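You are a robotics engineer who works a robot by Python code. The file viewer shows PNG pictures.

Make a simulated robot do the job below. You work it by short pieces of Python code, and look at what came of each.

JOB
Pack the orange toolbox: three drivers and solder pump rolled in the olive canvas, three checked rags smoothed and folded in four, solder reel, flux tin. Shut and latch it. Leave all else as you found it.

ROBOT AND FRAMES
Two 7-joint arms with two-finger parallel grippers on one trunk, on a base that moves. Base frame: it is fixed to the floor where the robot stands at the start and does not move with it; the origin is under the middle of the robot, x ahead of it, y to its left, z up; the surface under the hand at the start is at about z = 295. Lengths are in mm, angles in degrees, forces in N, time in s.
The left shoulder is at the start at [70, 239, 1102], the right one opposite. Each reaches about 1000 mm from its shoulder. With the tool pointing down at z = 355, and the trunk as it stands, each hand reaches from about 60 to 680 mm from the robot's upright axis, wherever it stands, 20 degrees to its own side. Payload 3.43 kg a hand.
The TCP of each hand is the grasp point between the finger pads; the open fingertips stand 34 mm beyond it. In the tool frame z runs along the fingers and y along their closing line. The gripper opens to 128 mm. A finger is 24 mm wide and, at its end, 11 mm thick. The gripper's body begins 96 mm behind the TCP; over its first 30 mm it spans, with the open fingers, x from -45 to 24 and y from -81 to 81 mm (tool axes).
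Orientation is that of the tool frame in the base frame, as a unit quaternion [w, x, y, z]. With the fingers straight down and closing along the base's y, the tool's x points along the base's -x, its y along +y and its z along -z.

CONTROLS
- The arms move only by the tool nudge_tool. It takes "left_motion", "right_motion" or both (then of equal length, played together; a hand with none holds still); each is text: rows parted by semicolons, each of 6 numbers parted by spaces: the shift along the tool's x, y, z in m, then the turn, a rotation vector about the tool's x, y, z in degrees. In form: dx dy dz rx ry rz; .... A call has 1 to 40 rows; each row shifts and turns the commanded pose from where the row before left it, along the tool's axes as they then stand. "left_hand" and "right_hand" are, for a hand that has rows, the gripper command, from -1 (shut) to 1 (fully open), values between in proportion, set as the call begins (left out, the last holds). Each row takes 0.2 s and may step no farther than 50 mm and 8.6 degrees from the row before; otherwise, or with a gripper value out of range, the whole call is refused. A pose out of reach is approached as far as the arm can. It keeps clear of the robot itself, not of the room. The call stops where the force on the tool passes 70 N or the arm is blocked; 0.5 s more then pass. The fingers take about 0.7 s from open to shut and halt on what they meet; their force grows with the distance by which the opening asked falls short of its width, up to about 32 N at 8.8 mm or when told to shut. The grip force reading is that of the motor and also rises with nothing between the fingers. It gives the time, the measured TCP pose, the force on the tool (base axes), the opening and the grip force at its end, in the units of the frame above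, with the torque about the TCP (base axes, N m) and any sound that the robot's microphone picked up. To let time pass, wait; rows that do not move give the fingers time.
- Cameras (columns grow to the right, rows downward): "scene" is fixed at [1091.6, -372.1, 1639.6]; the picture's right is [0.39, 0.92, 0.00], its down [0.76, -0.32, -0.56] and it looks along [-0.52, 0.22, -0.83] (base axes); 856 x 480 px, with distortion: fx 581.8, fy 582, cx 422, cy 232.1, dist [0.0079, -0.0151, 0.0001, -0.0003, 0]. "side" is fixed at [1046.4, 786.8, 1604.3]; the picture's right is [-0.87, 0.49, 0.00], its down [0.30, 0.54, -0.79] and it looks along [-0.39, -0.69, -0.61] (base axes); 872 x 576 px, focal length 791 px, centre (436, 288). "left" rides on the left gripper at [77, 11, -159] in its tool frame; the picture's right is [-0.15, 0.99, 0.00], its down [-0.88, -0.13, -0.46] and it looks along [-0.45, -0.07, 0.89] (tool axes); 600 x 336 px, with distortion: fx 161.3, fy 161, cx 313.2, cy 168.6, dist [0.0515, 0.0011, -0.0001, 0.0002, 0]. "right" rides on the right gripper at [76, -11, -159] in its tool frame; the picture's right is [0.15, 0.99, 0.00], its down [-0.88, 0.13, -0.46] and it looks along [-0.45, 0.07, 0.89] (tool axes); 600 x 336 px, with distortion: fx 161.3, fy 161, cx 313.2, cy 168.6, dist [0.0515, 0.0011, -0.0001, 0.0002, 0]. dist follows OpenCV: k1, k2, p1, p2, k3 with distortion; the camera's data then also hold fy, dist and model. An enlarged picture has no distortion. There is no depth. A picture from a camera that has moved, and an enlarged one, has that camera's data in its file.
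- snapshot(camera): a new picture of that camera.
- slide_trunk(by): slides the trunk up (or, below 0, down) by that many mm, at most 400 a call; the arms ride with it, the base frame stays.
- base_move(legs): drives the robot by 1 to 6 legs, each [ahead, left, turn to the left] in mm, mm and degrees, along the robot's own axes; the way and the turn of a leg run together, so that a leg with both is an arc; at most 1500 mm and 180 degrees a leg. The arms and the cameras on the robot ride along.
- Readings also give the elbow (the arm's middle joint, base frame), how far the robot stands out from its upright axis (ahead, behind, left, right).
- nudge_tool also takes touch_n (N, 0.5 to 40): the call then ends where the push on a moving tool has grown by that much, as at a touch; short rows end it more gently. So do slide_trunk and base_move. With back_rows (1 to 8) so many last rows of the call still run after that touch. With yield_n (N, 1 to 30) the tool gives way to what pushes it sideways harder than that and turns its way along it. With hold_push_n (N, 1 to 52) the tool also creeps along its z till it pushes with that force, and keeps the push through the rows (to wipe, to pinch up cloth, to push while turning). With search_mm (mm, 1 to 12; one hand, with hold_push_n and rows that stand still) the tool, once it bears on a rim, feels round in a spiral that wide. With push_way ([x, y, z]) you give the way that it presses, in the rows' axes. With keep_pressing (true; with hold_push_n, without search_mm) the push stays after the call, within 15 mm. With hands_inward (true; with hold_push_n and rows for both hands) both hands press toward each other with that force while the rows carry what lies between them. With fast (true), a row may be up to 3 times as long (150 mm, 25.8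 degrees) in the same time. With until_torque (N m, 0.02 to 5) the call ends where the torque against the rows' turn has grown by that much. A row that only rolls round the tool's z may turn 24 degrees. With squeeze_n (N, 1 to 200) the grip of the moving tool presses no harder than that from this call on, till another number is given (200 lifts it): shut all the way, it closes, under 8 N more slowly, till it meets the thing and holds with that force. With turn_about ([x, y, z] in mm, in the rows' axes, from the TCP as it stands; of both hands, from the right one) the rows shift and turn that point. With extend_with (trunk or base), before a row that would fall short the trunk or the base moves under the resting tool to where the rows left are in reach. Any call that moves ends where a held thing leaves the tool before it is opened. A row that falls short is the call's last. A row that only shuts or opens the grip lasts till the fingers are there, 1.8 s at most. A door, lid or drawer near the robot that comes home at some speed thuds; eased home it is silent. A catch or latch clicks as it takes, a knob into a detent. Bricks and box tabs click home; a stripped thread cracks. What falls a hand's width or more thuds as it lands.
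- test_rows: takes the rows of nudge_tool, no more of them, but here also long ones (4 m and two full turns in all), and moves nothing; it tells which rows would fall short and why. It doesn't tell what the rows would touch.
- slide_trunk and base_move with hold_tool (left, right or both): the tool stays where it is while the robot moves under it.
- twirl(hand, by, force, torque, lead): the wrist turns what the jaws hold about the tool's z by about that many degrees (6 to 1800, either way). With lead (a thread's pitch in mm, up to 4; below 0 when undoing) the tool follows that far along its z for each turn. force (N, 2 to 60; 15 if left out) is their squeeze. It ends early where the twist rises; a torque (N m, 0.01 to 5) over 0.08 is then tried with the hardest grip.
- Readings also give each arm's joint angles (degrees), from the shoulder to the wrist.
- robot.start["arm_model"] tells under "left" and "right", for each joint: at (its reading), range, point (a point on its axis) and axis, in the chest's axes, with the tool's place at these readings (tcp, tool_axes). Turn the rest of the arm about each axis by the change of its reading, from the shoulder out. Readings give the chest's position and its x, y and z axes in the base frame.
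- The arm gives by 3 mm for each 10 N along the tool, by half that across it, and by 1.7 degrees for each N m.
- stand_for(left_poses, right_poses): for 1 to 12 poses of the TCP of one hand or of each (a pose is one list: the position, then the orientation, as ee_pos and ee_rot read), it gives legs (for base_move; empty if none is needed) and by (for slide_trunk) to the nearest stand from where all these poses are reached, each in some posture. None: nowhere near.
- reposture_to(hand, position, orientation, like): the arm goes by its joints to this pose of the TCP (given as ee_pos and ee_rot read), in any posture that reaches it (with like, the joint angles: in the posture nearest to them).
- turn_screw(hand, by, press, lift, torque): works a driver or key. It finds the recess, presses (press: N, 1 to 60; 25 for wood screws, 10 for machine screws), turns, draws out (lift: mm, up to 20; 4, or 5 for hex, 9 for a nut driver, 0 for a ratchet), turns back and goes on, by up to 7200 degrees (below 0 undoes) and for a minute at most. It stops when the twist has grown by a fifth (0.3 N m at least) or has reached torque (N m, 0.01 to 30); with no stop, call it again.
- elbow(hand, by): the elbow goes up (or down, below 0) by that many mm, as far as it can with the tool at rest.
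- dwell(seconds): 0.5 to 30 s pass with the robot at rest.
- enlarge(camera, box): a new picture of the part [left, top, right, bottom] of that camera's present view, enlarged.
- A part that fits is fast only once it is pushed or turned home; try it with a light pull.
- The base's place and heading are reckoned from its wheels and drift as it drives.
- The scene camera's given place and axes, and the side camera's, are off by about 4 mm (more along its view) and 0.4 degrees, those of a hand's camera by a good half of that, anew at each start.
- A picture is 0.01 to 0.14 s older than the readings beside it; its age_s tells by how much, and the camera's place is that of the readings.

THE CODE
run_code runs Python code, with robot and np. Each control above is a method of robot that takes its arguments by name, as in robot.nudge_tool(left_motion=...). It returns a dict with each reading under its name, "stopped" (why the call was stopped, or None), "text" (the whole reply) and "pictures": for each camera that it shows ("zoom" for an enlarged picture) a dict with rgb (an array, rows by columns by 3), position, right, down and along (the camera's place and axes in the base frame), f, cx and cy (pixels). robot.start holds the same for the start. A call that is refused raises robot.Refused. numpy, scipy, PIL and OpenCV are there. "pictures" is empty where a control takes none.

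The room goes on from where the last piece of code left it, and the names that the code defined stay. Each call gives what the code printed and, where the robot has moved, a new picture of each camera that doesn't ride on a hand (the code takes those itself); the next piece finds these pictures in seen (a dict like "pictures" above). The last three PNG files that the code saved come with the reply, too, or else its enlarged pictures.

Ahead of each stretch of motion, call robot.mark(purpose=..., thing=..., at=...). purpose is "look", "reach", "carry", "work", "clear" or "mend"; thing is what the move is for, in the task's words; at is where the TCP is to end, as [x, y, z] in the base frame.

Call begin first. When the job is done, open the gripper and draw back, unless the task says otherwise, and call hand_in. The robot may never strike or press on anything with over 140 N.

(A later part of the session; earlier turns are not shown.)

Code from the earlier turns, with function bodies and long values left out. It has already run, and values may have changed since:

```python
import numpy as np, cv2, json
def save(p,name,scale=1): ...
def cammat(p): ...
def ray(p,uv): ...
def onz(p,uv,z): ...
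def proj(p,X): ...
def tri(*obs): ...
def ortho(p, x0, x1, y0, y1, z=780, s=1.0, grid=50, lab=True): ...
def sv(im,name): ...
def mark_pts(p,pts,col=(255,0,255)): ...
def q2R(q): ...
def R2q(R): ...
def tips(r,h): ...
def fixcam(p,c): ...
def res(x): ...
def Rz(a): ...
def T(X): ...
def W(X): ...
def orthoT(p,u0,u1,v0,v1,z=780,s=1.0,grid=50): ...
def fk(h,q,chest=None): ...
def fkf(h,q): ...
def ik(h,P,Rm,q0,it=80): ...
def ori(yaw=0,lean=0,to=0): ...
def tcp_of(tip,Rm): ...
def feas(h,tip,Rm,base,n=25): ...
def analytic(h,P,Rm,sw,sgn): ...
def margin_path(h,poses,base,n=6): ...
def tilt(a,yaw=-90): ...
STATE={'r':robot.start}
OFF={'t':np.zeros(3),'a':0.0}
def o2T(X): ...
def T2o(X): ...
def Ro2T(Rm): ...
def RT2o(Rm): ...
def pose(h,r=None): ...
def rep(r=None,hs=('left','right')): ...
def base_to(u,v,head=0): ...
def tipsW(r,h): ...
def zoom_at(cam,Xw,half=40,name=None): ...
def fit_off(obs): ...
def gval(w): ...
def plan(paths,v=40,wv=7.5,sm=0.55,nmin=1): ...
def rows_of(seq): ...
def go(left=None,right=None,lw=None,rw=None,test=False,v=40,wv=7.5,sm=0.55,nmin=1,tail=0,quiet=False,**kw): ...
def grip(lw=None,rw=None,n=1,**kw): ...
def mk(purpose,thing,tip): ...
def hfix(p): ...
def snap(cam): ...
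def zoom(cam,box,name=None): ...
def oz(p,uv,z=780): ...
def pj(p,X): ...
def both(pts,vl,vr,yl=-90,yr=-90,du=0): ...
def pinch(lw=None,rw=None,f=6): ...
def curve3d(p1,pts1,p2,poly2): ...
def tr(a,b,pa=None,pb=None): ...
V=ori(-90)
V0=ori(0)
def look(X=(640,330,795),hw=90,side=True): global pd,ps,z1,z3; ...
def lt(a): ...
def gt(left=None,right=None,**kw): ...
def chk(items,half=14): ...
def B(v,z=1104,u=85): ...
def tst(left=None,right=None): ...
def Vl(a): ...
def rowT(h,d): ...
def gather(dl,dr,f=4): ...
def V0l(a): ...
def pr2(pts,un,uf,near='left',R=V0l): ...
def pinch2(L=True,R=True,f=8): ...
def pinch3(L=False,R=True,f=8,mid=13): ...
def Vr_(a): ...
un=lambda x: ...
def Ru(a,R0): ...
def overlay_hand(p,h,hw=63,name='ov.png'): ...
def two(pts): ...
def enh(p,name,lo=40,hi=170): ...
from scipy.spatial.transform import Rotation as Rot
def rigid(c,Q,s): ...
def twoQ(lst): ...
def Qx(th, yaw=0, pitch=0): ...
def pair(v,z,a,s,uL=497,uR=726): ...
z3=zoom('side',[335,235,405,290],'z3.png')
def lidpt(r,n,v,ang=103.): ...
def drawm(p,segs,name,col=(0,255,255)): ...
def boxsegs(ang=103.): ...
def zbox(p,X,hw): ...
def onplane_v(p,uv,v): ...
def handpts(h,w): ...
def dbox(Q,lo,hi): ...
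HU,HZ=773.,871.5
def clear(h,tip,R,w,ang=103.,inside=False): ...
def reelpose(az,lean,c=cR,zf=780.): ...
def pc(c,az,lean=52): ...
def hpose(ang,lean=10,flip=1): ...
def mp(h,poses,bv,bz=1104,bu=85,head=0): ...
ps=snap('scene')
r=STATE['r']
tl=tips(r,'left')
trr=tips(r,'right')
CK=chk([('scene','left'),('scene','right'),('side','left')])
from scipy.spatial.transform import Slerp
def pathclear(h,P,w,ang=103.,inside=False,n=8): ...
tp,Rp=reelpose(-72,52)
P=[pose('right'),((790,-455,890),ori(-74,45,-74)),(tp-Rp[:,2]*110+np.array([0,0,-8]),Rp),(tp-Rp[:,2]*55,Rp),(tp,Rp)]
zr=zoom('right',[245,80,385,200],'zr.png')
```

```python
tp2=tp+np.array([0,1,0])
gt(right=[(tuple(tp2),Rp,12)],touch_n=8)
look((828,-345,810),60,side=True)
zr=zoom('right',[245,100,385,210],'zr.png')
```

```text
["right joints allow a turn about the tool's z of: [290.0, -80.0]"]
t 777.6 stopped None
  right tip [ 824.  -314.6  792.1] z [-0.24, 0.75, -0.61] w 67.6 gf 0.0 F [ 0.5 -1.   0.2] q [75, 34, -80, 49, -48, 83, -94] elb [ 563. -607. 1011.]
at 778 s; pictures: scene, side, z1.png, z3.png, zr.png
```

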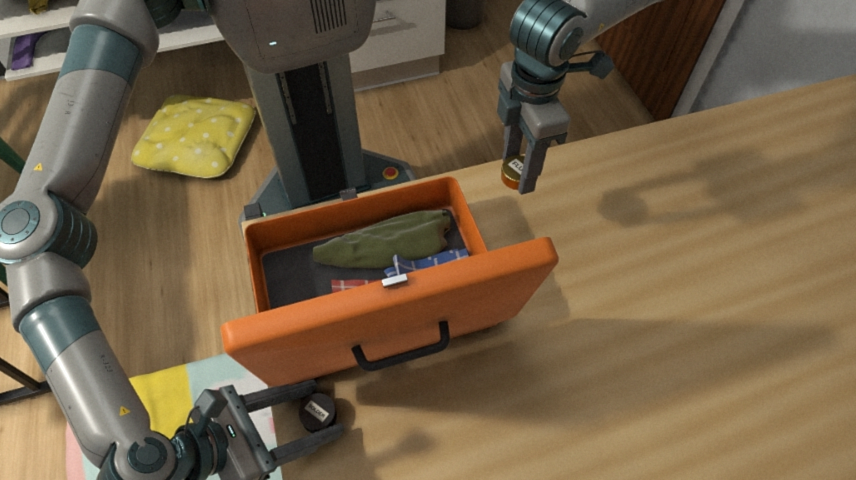

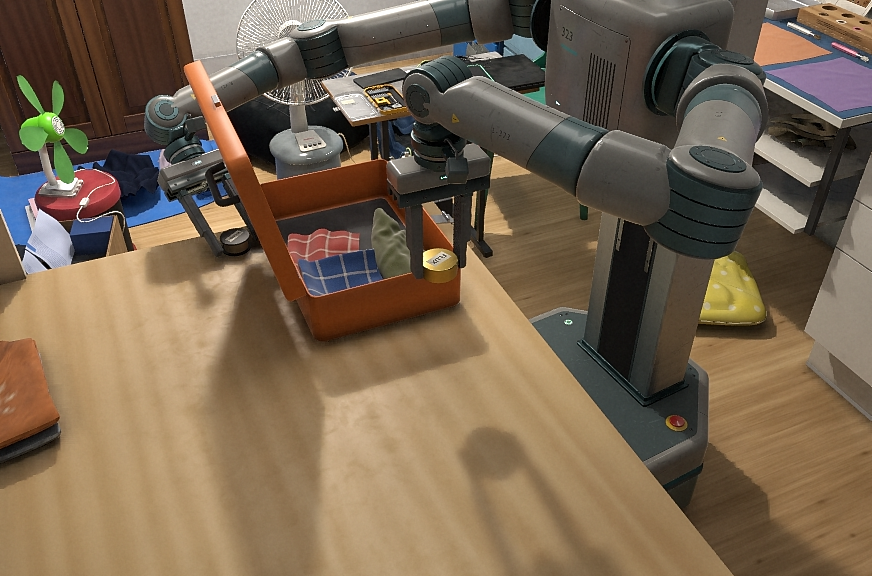

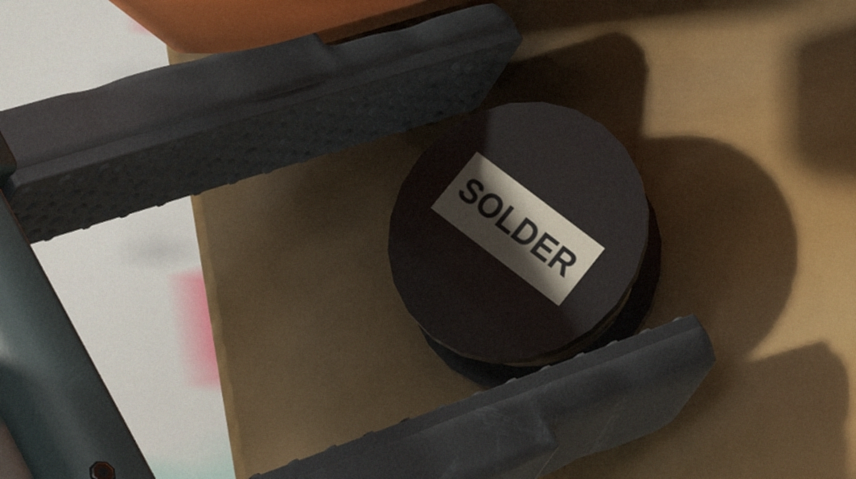

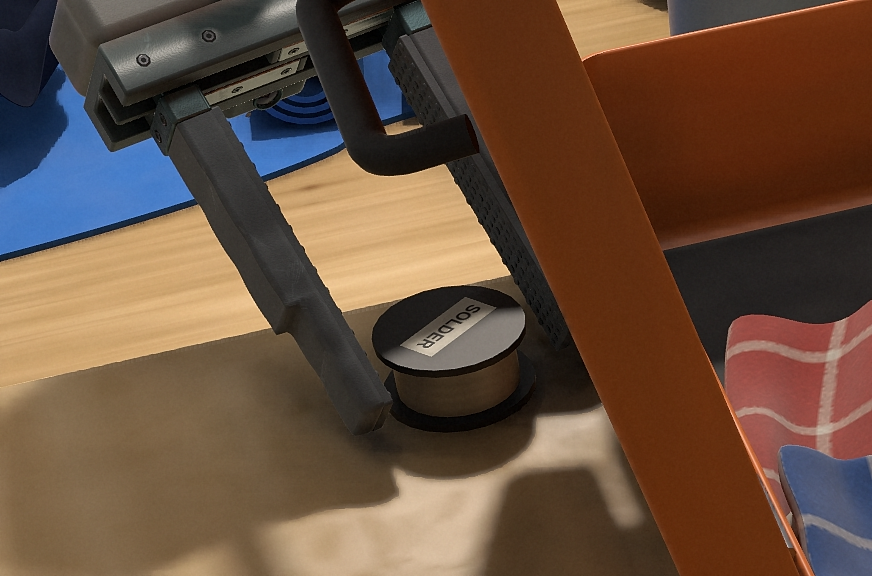

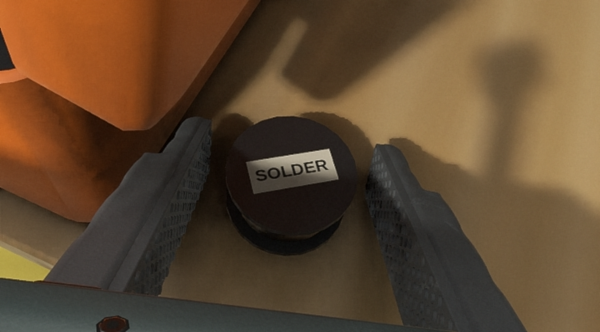

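```python
grip(rw=0,n=1,squeeze_n=16)
print(STATE['r']['right_gripper_width'])
def pcR(c,az,lean=52):
    R=ori(az,lean,az); return np.array(c,float)+R[:,2]*17.5,R
C=[pose('right'),pcR((831,-345,815),-72),pcR((835,-425,850),-76),pcR((750,-445,900),-105,46),pcR((700,-415,925),-150,38),pcR((675,-345,920),-195,44),pcR((668,-320,880),-215,52),pcR((668,-320,817),-215,52)]
print(pathclear('right',C[:4],53)); print(pathclear('right',C[3:],53,inside=True)); print(clear('right',*C[-1],62,inside=True))
print(mp('right',C,-200,1104,85,6))
go(right=[(tuple(t),R,30) for t,R in C[1:6]],test=True)
```

```text
["right joints allow a turn about the tool's z of: [290.0, -80.0]"]
t 779.1 stopped None
  right tip [ 823.7 -315.   791.7] z [-0.24, 0.75, -0.62] w 51.2 gf 15.7 F [-0.  -0.7  1.1] q [75, 34, -80, 49, -48, 83, -94] elb [ 563. -607. 1011.]
51.2
[(12.8, 13.6, 2.2), (13.8, 16.6, 14.8), (34.6, 34.6, 52.2)]
[(52.4, 30.7, 106.0), (70.3, 28.1, 119.1), (65.7, 8.6, 79.8), (65.5, 10.1, 16.8)]
(np.float64(84.8), np.float64(6.4), np.float64(16.8))
[33, 32, 28, 46, 14, 6, 13, 11]
22 rows: every row is in reach
at 779 s; pictures: scene, side
```

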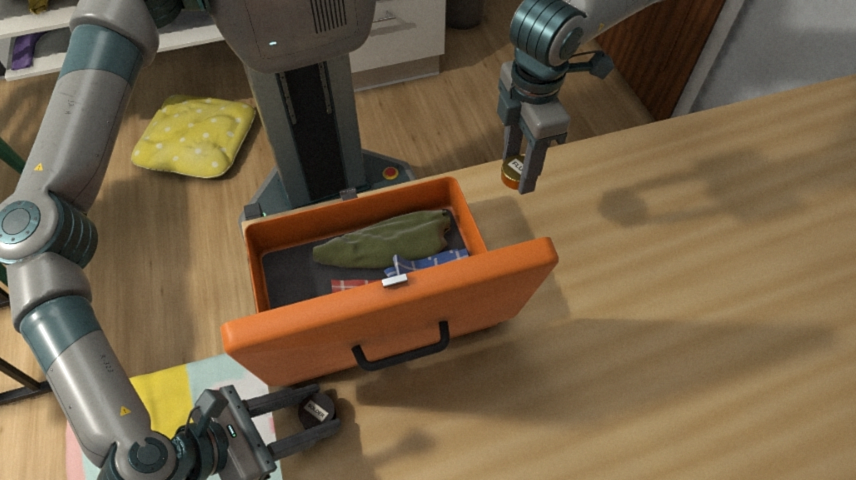

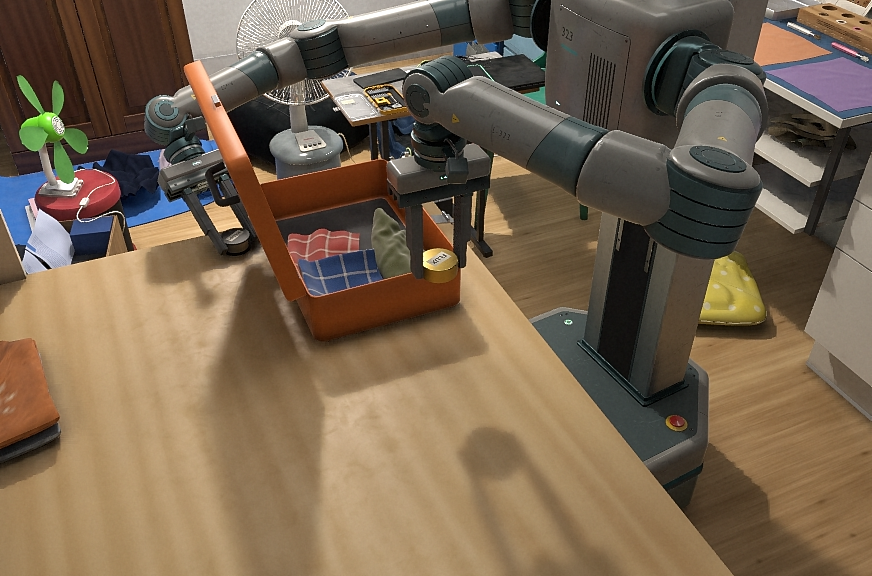

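```python
mk('carry','solder reel',C[-1][0])
sp=[14,22,28,28,26,18]
gt(right=[(tuple(t),R,s) for (t,R),s in zip(C[1:7],sp)],squeeze_n=22,rw=0)
look((668,-320,850),90,side=True)
zr=zoom('right',[230,80,400,215],'zr.png')
```

```text
["right joints allow a turn about the tool's z of: [20.0, -340.0]"]
t 785.5 stopped None
  right tip [ 679.2 -327.   869.1] z [0.64, -0.45, -0.62] w 51.0 gf 18.5 F [ 2.1 -1.4 -2.8] q [99, 20, -112, 129, -122, 115, 148] elb [ 601. -510. 1154.]
at 786 s; pictures: scene, side, z1.png, z3.png, zr.png
```

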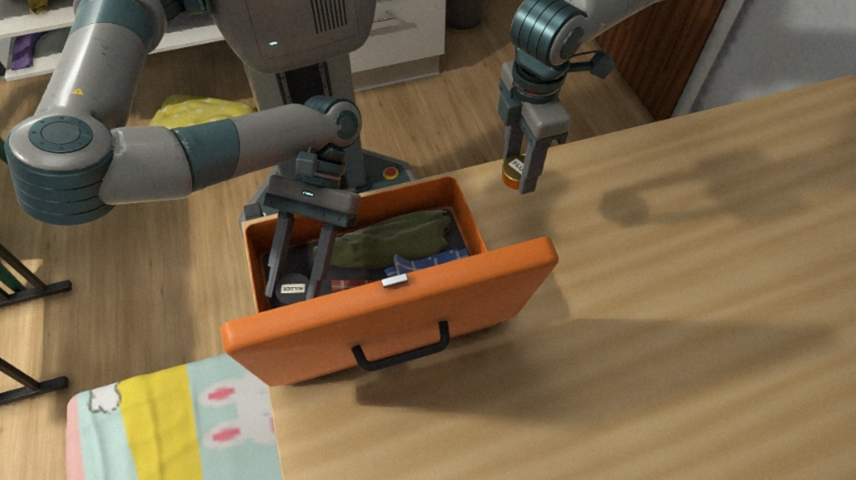

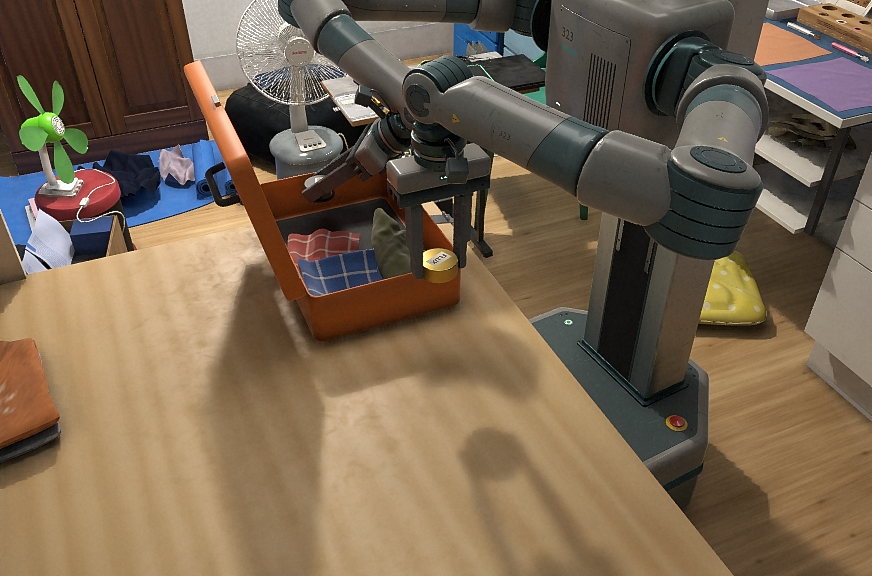

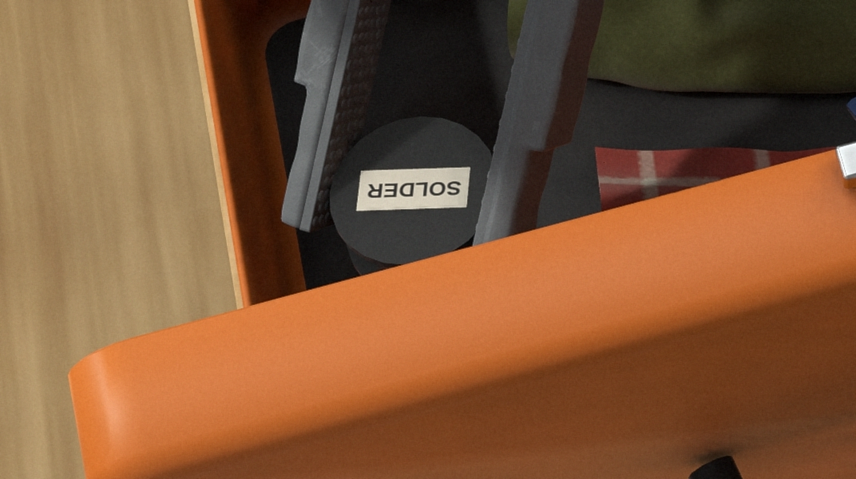

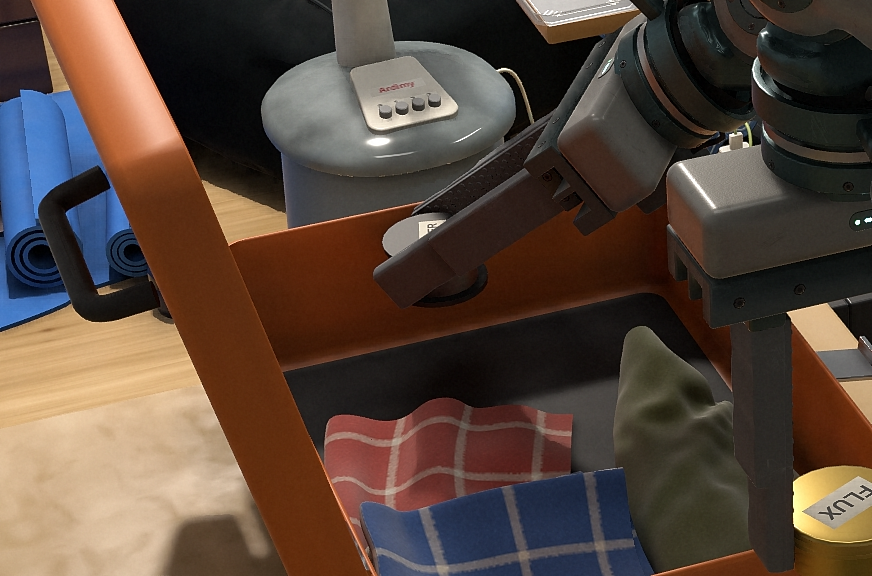

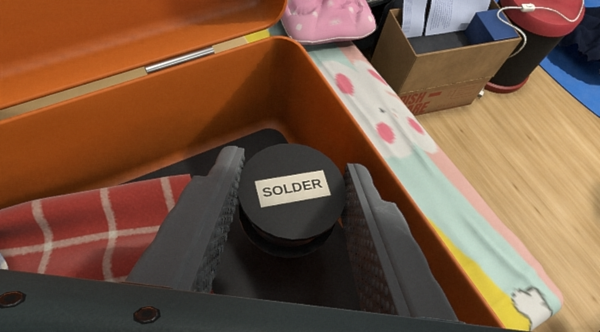

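```python
t1,R1=pcR((668,-320,832),-215,52); t2,_=pcR((668,-320,813),-215,52)
print(go(right=[(tuple(t1),R1,20),(tuple(t2),R1,6)],test=True))
gt(right=[(tuple(t1),R1,16)])
gt(right=[(tuple(t2),R1,4)],touch_n=5)
look((668,-320,820),70,side=True)
zr=zoom('right',[230,80,400,215],'zr.png')
```

```text
8 rows: every row is in reach
{'right': [(array([ 679.2, -327. ,  869.1]), array([[ 0.5, -0.6,  0.6],
       [-0.4, -0.8, -0.4],
       [ 0.8, -0. , -0.6]])), (array([ 679.2, -327.1,  864.4]), array([[ 0.5, -0.6,  0.6],
       [-0.4, -0.8, -0.4],
       [ 0.8, -0. , -0.6]])), (array([ 679.2, -327.4,  850. ]), array([[ 0.5, -0.6,  0.6],
       [-0.4, -0.8, -0.4],
       [ 0.8, -0. , -0.6]])), (array([ 679.3, -327.7,  832.5]), array([[ 0.5, -0.6,  0.6],
       [-0.4, -0.8, -0.5],
       [ 0.8, -0. , -0.6]])), (array([ 679.3, -327.9,  820. ]), array([[ 0.5, -0.6,  0.6],
       [-0.4, -0.8, -0.5],
       [ 0.8, -0. , -0.6]])), (array([ 679.3, -327.9,  813.5]), array([[ 0.5, -0.6,  0.6],
       [-0.4, -0.8, -0.5],
       [ 0.8, -0. , -0.6]])), (array([ 679.3, -327.9,  808. ]), array([[ 0.5, -0.6,  0.6],
       [-0.4, -0.8, -0.5],
       [ 0.8, -0. , -0.6]])), (array([ 679.3, -327.9,  803.7]), array([[ 0.5, -0.6,  0.6],
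       [-0.4, -0.8, -0.5],
       [ 0.8, -0. , -0.6]])), (array([ 679.3, -327.9,  802.2]), array([[ 0.5, -0.6,  0.6],
       [-0.4, -0.8, -0.5],
       [ 0.8,  0. , -0.6]]))]}
["right joints allow a turn about the tool's z of: [20.0, -340.0]"]
t 787.0 stopped None
  right tip [ 680.2 -328.5  821.2] z [0.65, -0.45, -0.61] w 51.0 gf 18.8 F [ 1.9 -1.7 -2.5] q [99, 16, -122, 127, -124, 109, 154] elb [ 604. -484. 1155.]
["right joints allow a turn about the tool's z of: [20.0, -340.0]"]
t 788.7 stopped None
  right tip [ 679.3 -328.   803.3] z [0.64, -0.46, -0.61] w 51.0 gf 18.8 F [ 0.7 -0.1  2.1] q [97, 15, -122, 125, -126, 109, 155] elb [ 607. -479. 1139.]
at 789 s; pictures: scene, side, z1.png, z3.png, zr.png
```

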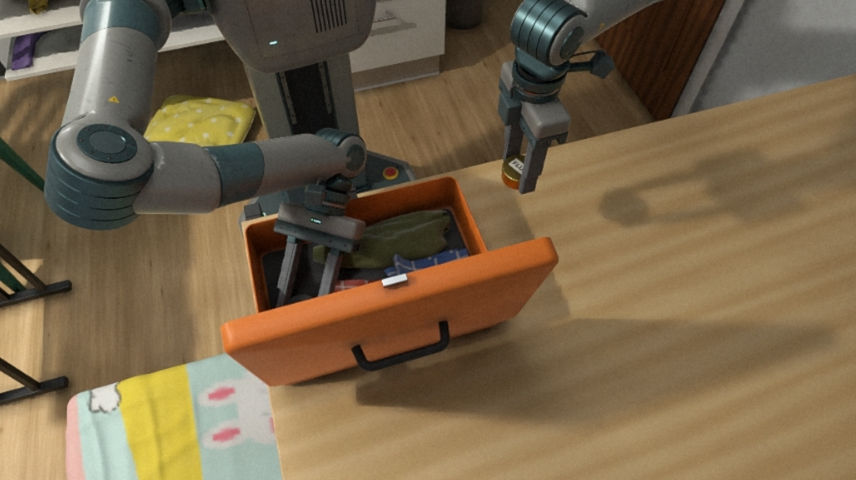

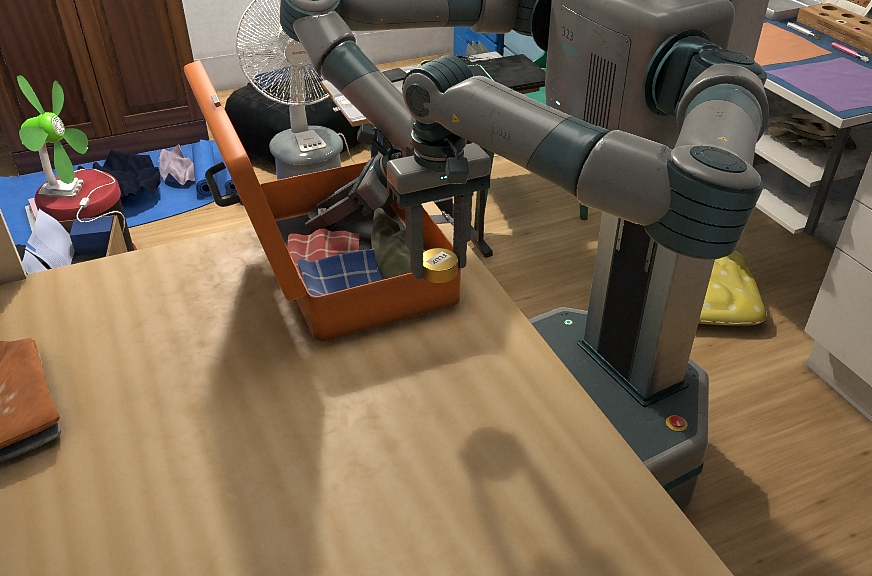

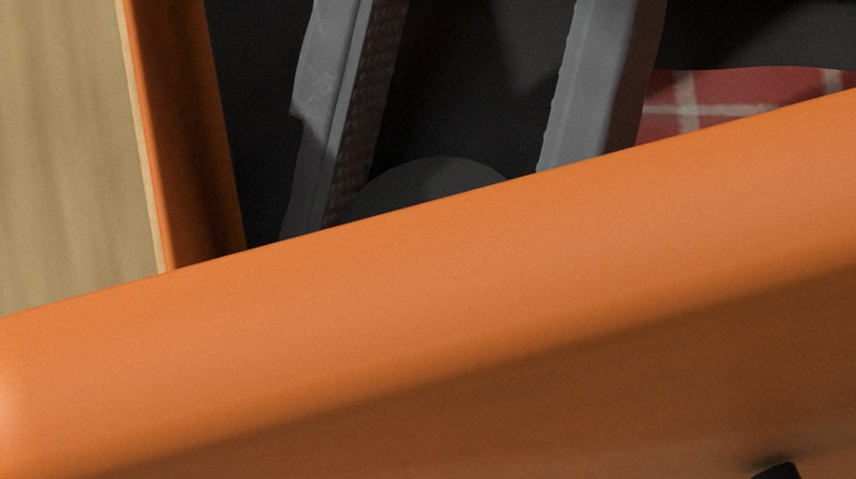

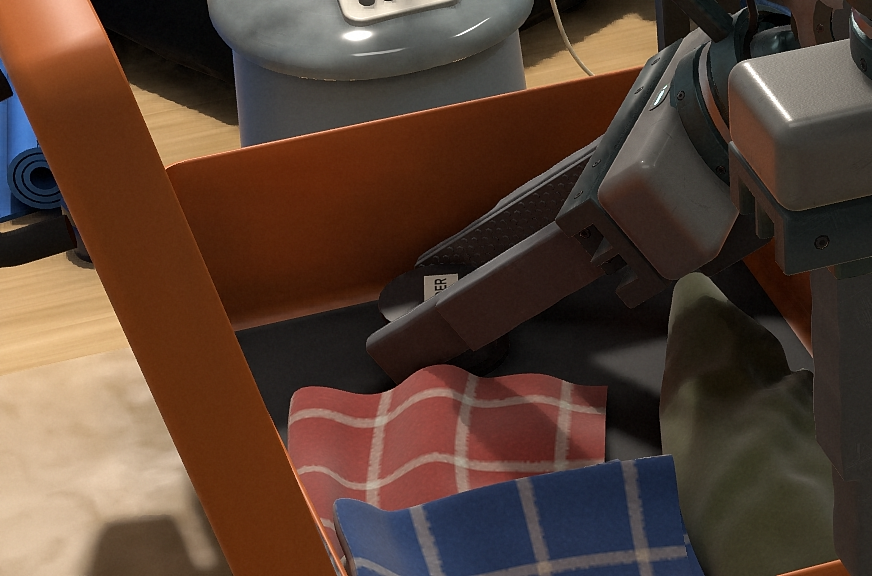

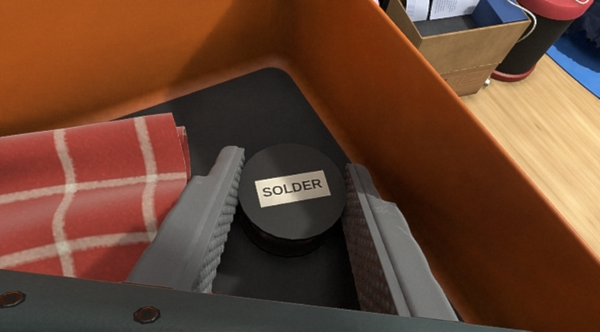

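```python
def hpose(ang,lean=13,v=-232,n=55,r=127.1):
    a=np.radians(ang); er=np.array([-np.cos(a),0,np.sin(a)]); en=np.array([np.sin(a),0,np.cos(a)])
    z=np.cos(np.radians(lean))*np.array([0,1.,0])-np.sin(np.radians(lean))*en
    x=(np.cos(np.radians(lean))*en+np.sin(np.radians(lean))*np.array([0,1.,0]))
    return np.array([HU,v,HZ])+r*er+n*en,np.c_[x,np.cross(z,x),z]
print([clear('right',*hpose(a),34,a) for a in (103,50,0)], mp('right',[hpose(a) for a in (103,80,55,30,0)],-200,1104,85,6))
RP=[pose('right'),(np.array([677,-326,880.]),ori(-212,50,-212)),(np.array([700,-400,935.]),ori(-160,38,-160)),(np.array([770,-440,965.]),ori(-105,58,-105))]
Rmid=hpose(35,5)[1]
RP.append((np.array([815,-440,980.]),Rmid))
print(pathclear('right',RP,62,inside=True), mp('right',RP+[hpose(103,3,-420,58)],-200,1104,85,6))
mk('clear','solder reel',RP[1][0])
grip(rw=62,n=1)
gt(right=[(tuple(RP[1][0]),RP[1][1],18)])
mk('carry','flux tin',(584,-324,797))
gt(right=[(tuple(t),R,30) for t,R in RP[2:]],left=[((598,10,928),V,30),((590,-170,920),V,35),((584,-324,890),V,30)],rw=36)
look((600,-320,840),90,side=True)
zl=zoom('left',[230,90,400,225],'zl.png')
```

```text
[(np.float64(9.4), np.float64(87.4), np.float64(125.5)), (np.float64(9.4), np.float64(86.8), np.float64(177.6)), (np.float64(9.4), np.float64(39.9), np.float64(130.9))] [26, 40, 53, 44, 31]
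[(65.5, 6.5, 13.7), (68.5, 8.5, 90.8), (60.6, 56.6, 147.6), (59.3, 101.0, 172.7)] [11, 13, 9, 51, 29, 20]
["right joints allow a turn about the tool's z of: [20.0, -340.0]"]
t 789.5 stopped None
  right tip [ 679.3 -327.9  801.8] z [0.64, -0.46, -0.62] w 62.2 gf 0.0 F [0.2 0.1 0. ] q [97, 16, -122, 125, -125, 108, 155] elb [ 607. -480. 1139.]
["right joints allow a turn about the tool's z of: [30.0, -330.0]"]
t 791.2 stopped None
  right tip [ 676.6 -326.   879.6] z [0.65, -0.41, -0.64] w 62.2 gf 0.0 F [-0.1  0.6 -1. ] q [109, 18, -120, 131, -118, 104, 151] elb [ 590. -497. 1221.]
["left joints allow a turn about the tool's z of: [170.0, -190.0]", "right joints allow a turn about the tool's z of: [250.0, -120.0]"]
t 797.0 stopped None
  left tip [ 582.9 -324.4  890.2] z [-0.01, 0.0, -1.0] w 54.4 gf 18.6 F [-0.1 -0.2 -0.4] q [98, -5, -90, 92, 98, -89, 1] elb [ 554.   15. 1167.]
  right tip [ 815.9 -441.5  979.7] z [-0.05, 1.0, -0.07] w 35.7 gf 0.1 F [-2.8  2.9  2.3] q [83, 53, -95, 56, 0, 83, -66] elb [ 494. -728. 1067.]
at 797 s; pictures: scene, side, z1.png, z3.png, zl.png
```

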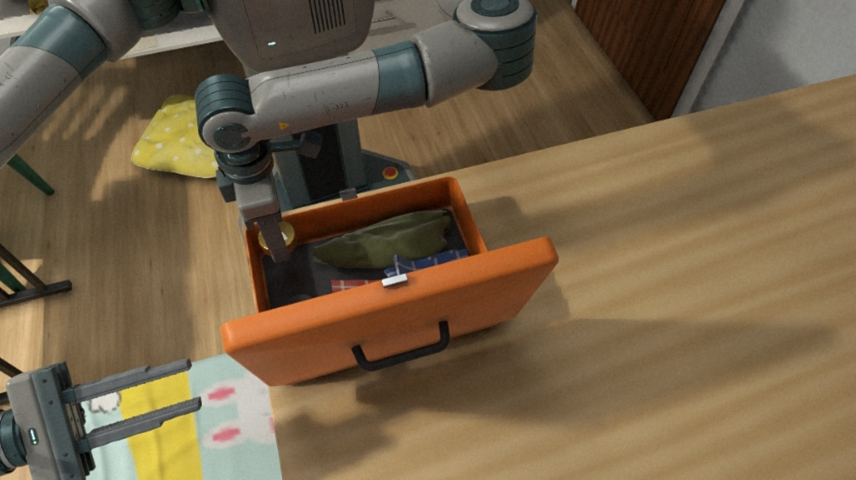

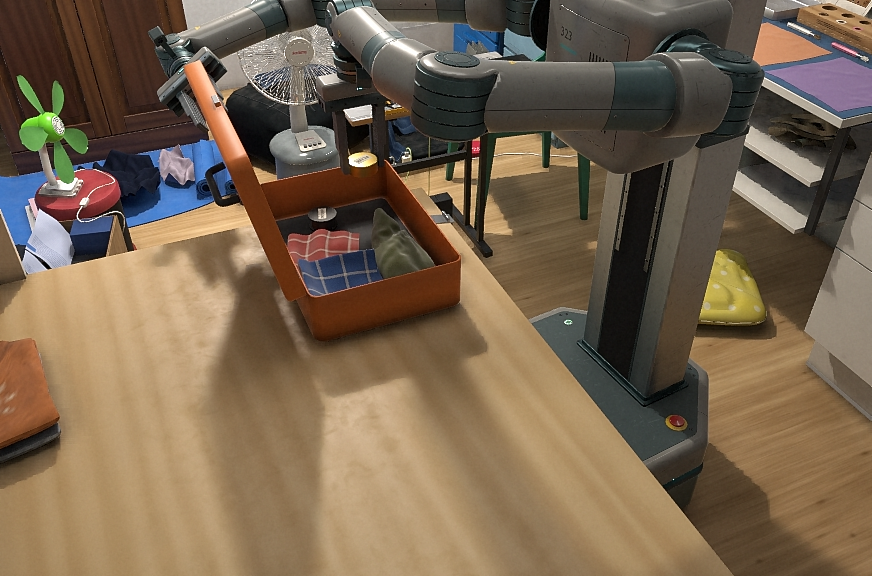

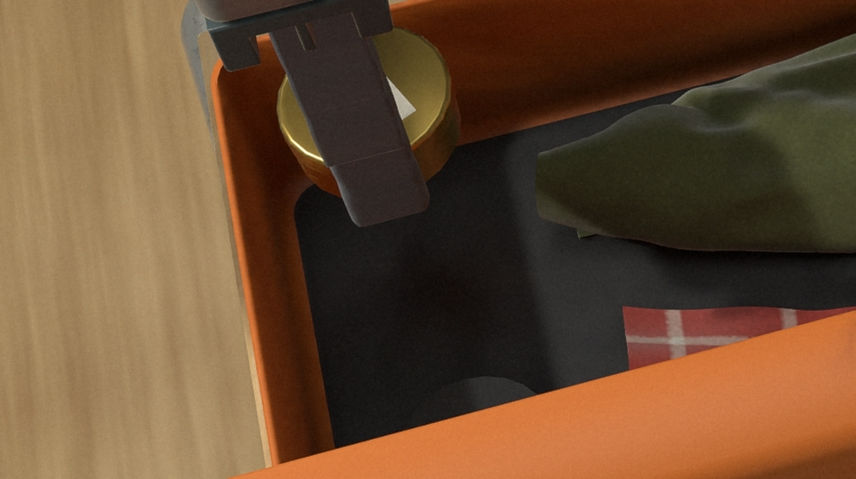

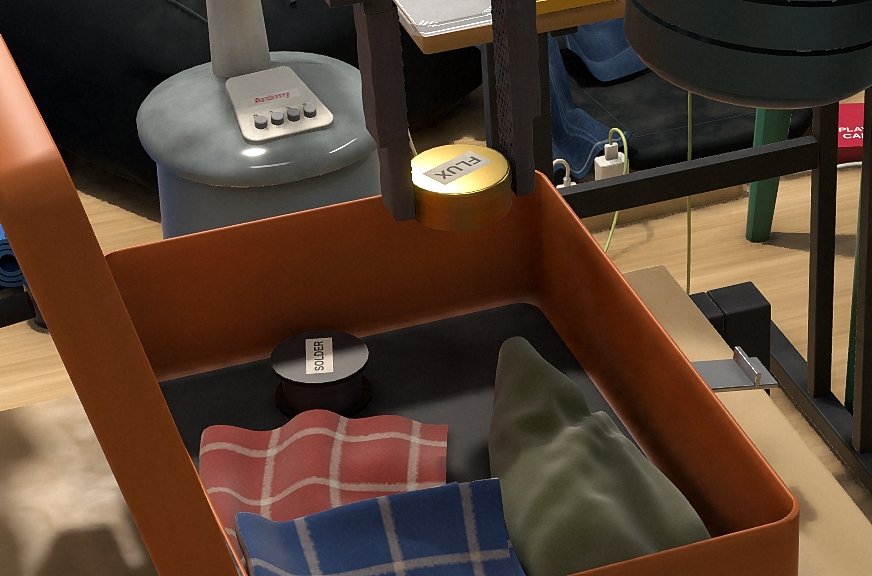

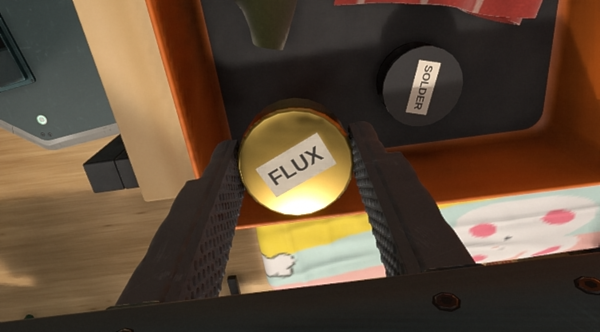

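```python
print('roll tip',np.round(oz(zl,(270,50),800)),'reel',np.round(oz(zl,(422,86),816)), 'floor edge',np.round(oz(zl,(360,163),792)),np.round(oz(zl,(212,60),792)))
print(clear('left',(582,-325,796),V,66,inside=True))
gt(left=[((582,-325,815),V,22)])
gt(left=[((582,-325,793),V,4)],touch_n=5)
look((600,-320,820),70,side=True)
```

```text
roll tip [ 572. -283.  800.] reel [ 668. -318.  816.] floor edge [ 627. -377.  792.] [ 530. -285.  792.]
(np.float64(134.0), np.float64(5.0), np.float64(16.0))
["left joints allow a turn about the tool's z of: [170.0, -170.0]"]
t 798.6 stopped None
  left tip [ 582.  -325.   814.7] z [0.0, 0.0, -1.0] w 54.4 gf 19.2 F [-0.5 -0.4 -0.2] q [93, -5, -96, 93, 92, -84, 2] elb [ 558.   13. 1123.]
["left joints allow a turn about the tool's z of: [170.0, -170.0]"]
t 800.5 stopped None
  left tip [ 581.7 -325.8  794.9] z [-0.0, -0.01, -1.0] w 54.4 gf 18.4 F [ 0.1 -0.6  3.5] q [91, -5, -97, 93, 91, -82, 2] elb [ 559.   13. 1109.]
at 801 s; pictures: scene, side, z1.png, z3.png
```

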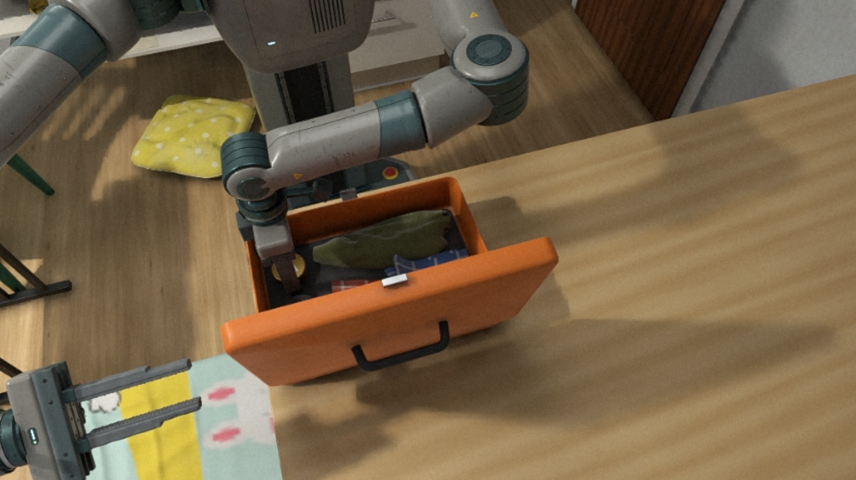

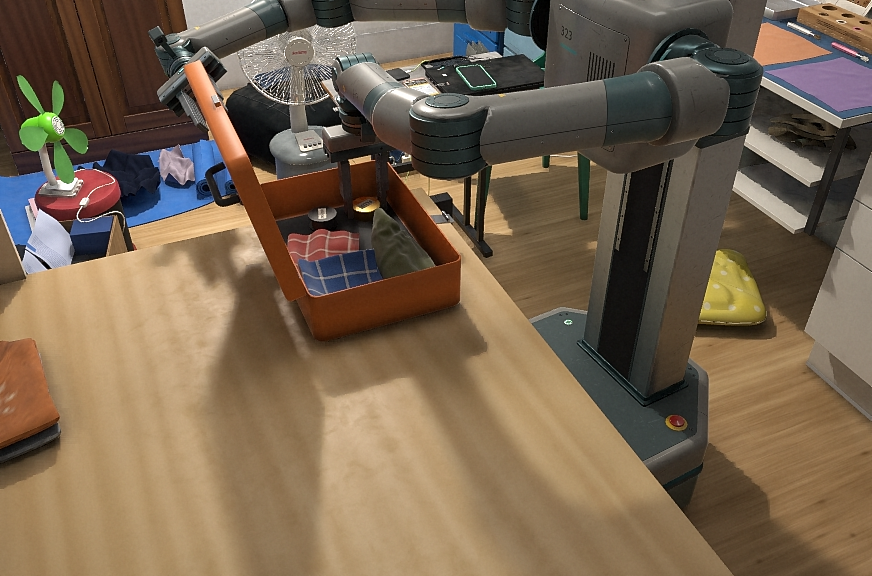

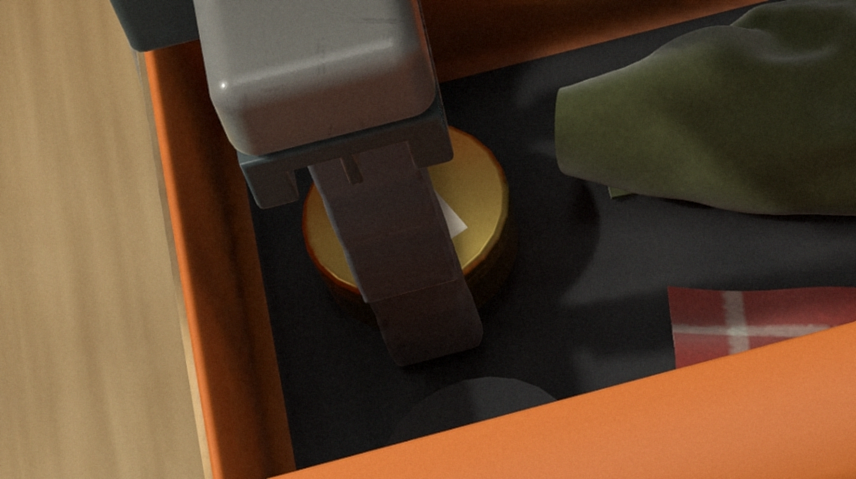

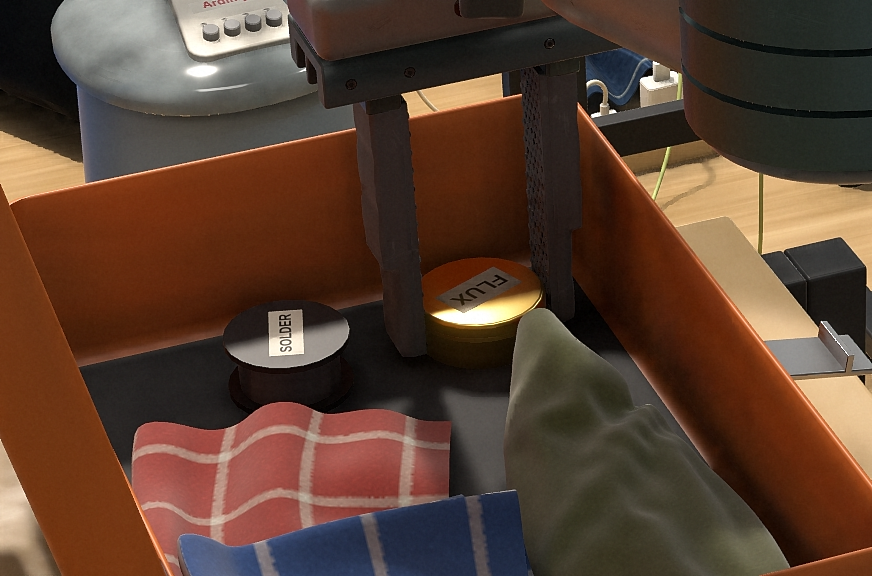

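```python
mk('clear','flux tin',(560,-260,925))
grip(lw=64,n=1,squeeze_n=200)
h1=hpose(70,2,-425,50); h1=(np.array([840,-425,982.]),h1[1]); h2=hpose(103,3,-395,57)
print(pathclear('right',[pose('right'),h1,h2],36))
gt(left=[((582,-325,885),V,22),((560,-265,925),ori(-65,0,0),28)],right=[(tuple(h1[0]),h1[1],25),(tuple(h2[0]),h2[1],25)])
look((650,-200,820),190,side=True)
enh(z3,'z3.png',0,200)
zl=zoom('left',[190,20,470,215],'zl.png'); enh(zl,'zl.png',0,200)
```

```text
["left joints allow a turn about the tool's z of: [170.0, -170.0]"]
t 802.0 stopped None
  left tip [ 582.2 -325.6  794.9] z [-0.0, -0.0, -1.0] w 64.5 gf 0.0 F [ 0.1  0.2 -0.3] q [91, -5, -97, 93, 91, -83, 2] elb [ 559.   13. 1109.]
[(45.8, 113.8, 173.4), (22.4, 109.4, 168.2)]
["left joints allow a turn about the tool's z of: [200.0, -180.0]", "right joints allow a turn about the tool's z of: [180.0, -180.0]"]
t 805.4 stopped None
  left tip [ 559.3 -264.4  923.5] z [0.0, 0.0, -1.0] w 64.5 gf 0.1 F [ 0.  -0.4 -1.1] q [102, 3, -89, 104, 102, -89, 30] elb [ 548.   75. 1197.]
  right tip [ 857.1 -393.6  982.5] z [-0.05, 1.0, 0.01] w 35.7 gf 0.0 F [-0.6  2.8  3.3] q [85, 43, -105, 45, 12, 86, -3] elb [ 539. -671. 1068.]
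at 805 s; pictures: scene, side, z1.png, z3.png, zl.png
```

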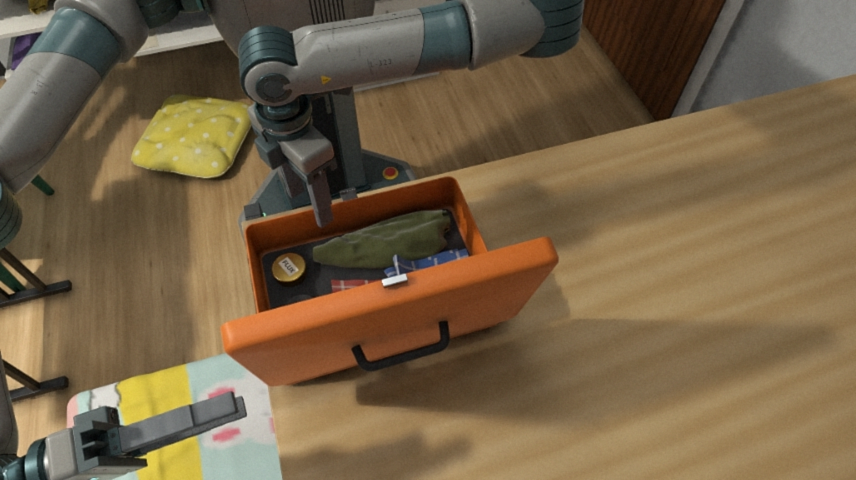

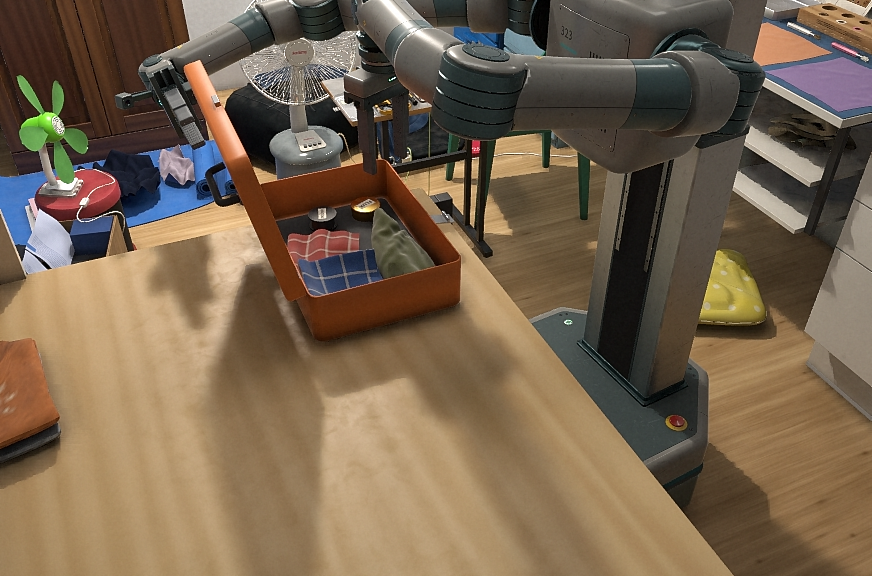

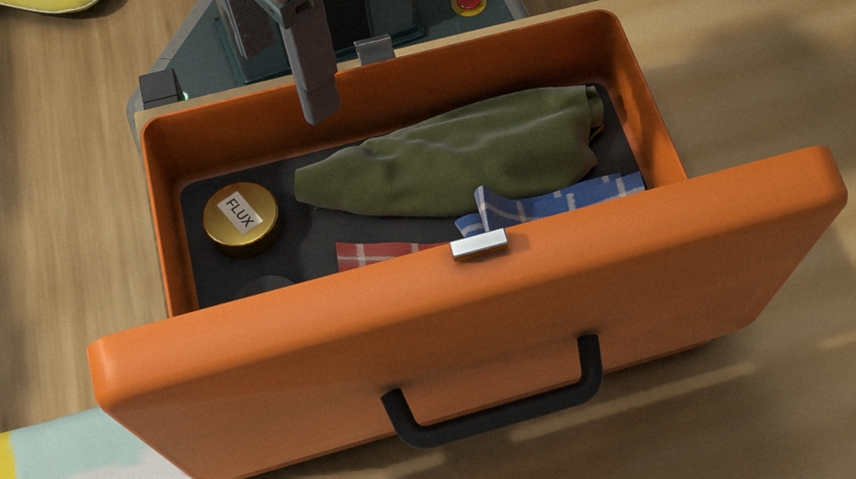

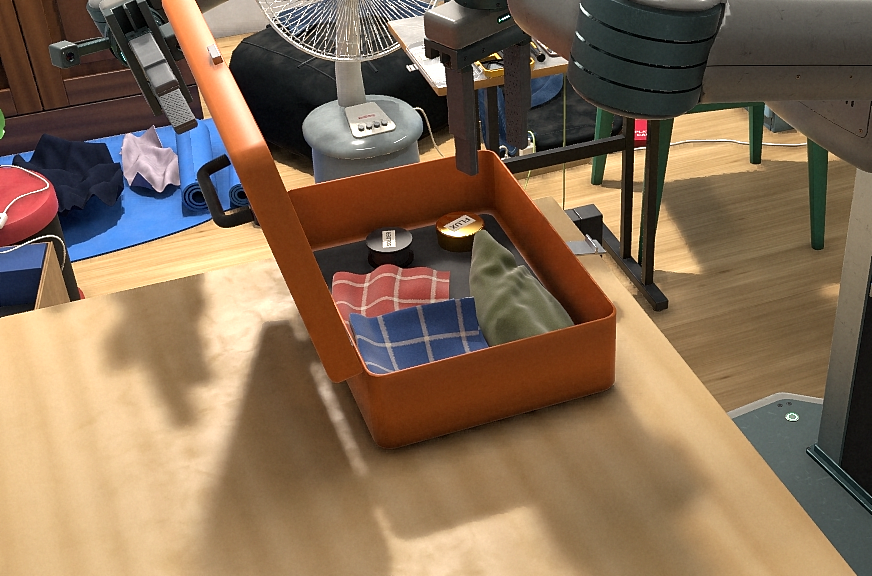

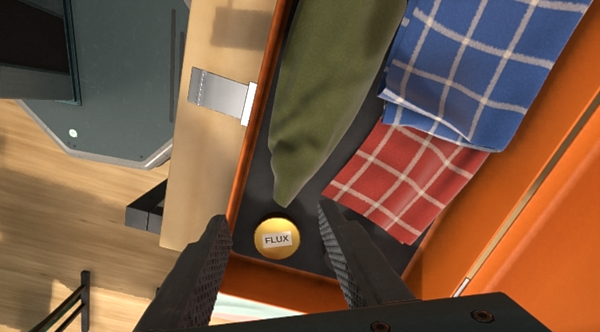

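```python
look((690,-225,805),60,side=True); enh(z3,'z3.png',0,200)
pl=snap('left'); zl=zoom('left',zbox(pl,(690,-225,805),48)); enh(zl,'zl.png',0,180)
```

```text
at 805 s; pictures: z1.png, z3.png, zl.png
```

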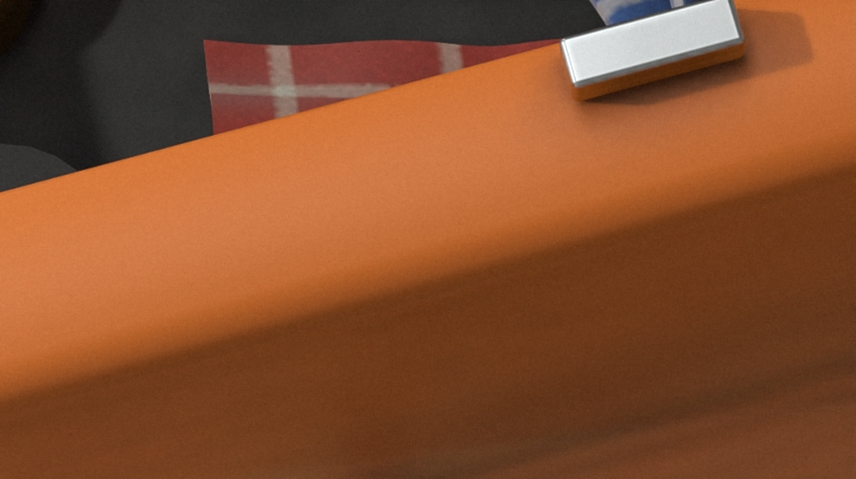

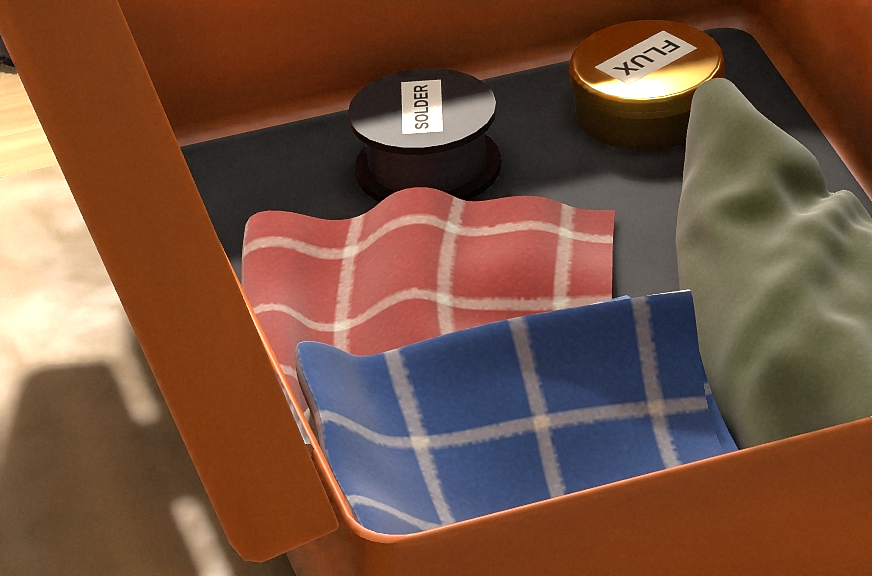

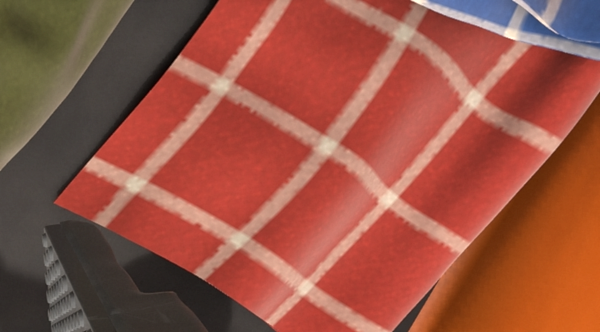

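```python
for n,a,b in [('corner',(55,203),(614,210)),('a1',(134,185),(565,233)),('a2',(239,241),(450,229)),('crest',(283,272),(415,216)),('a3',(304,288),(351,252)),('b1',(222,85),(560,303)),('b2',(327,147),(445,298)),('crest b',(365,172),(410,293)),('b3',(389,200),(342,325)),('fold b',(465,246),(256,310))]:
    print(n,tr(a,b,zl,z3))
```

```text
corner (array([ 617.1, -261.6,  794.9]), array([0.4, 0.4]))
a1 (array([ 639.3, -247.1,  800.3]), array([0.2, 0.2]))
a2 (array([ 678.1, -253.1,  808.7]), array([0.3, 0.3]))
crest (array([ 691. , -255.6,  817.3]), array([2.4, 2.4]))
a3 (array([ 710.9, -263.5,  801.7]), array([0.5, 0.5]))
b1 (array([ 653.8, -209. ,  799.6]), array([0.2, 0.2]))
b2 (array([ 691.6, -216.2,  807.8]), array([0.6, 0.6]))
crest b (array([ 703.7, -218.8,  812.3]), array([1.9, 1.9]))
b3 (array([ 725. , -226.9,  799.1]), array([0.6, 0.6]))
fold b (array([ 751.8, -232.5,  809.3]), array([0.6, 0.6]))
at 805 s; pictures: none, as the robot has not moved
```

```python
hA=hpose(103,11,-290,56); hB=hpose(103,13,-232,55)
print(pathclear('right',[pose('right'),hA,hB],36))
mk('reach','toolbox lid',hB[0])
gt(left=[((432,-198,900),V0,25)],right=[(tuple(hA[0]),hA[1],20)],lw=50)
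look((850,-260,982),70,side=True)
zr=zoom('right',[245,95,385,205],'zr.png')
print(pj(zr,(859.3,-247,982.9)),pj(zr,(831.5,-253.3,986.8)),pj(zr,(859.9,-149.8,981.1)))
```

```text
[(14.2, 95.3, 129.7), (8.9, 86.7, 125.5)]
["left joints allow a turn about the tool's z of: [290.0, -60.0]", "right joints allow a turn about the tool's z of: [180.0, -180.0]"]
t 807.9 stopped None
  left tip [ 432.5 -198.6  899.6] z [-0.0, 0.0, -1.0] w 50.4 gf 0.1 F [-1.8 -2.6 -1.2] q [108, 9, -94, 131, 103, -78, 114] elb [ 532.  117. 1235.]
  right tip [ 855.6 -289.7  982.9] z [-0.19, 0.98, 0.04] w 35.7 gf 0.0 F [-1.6  2.4  3.3] q [84, 32, -105, 40, 14, 88, -3] elb [ 577. -597. 1058.]
[[298.9 122.7]] [[295.3 178.1]] [[304.9  52.2]]
at 808 s; pictures: scene, side, z1.png, z3.png, zr.png
```

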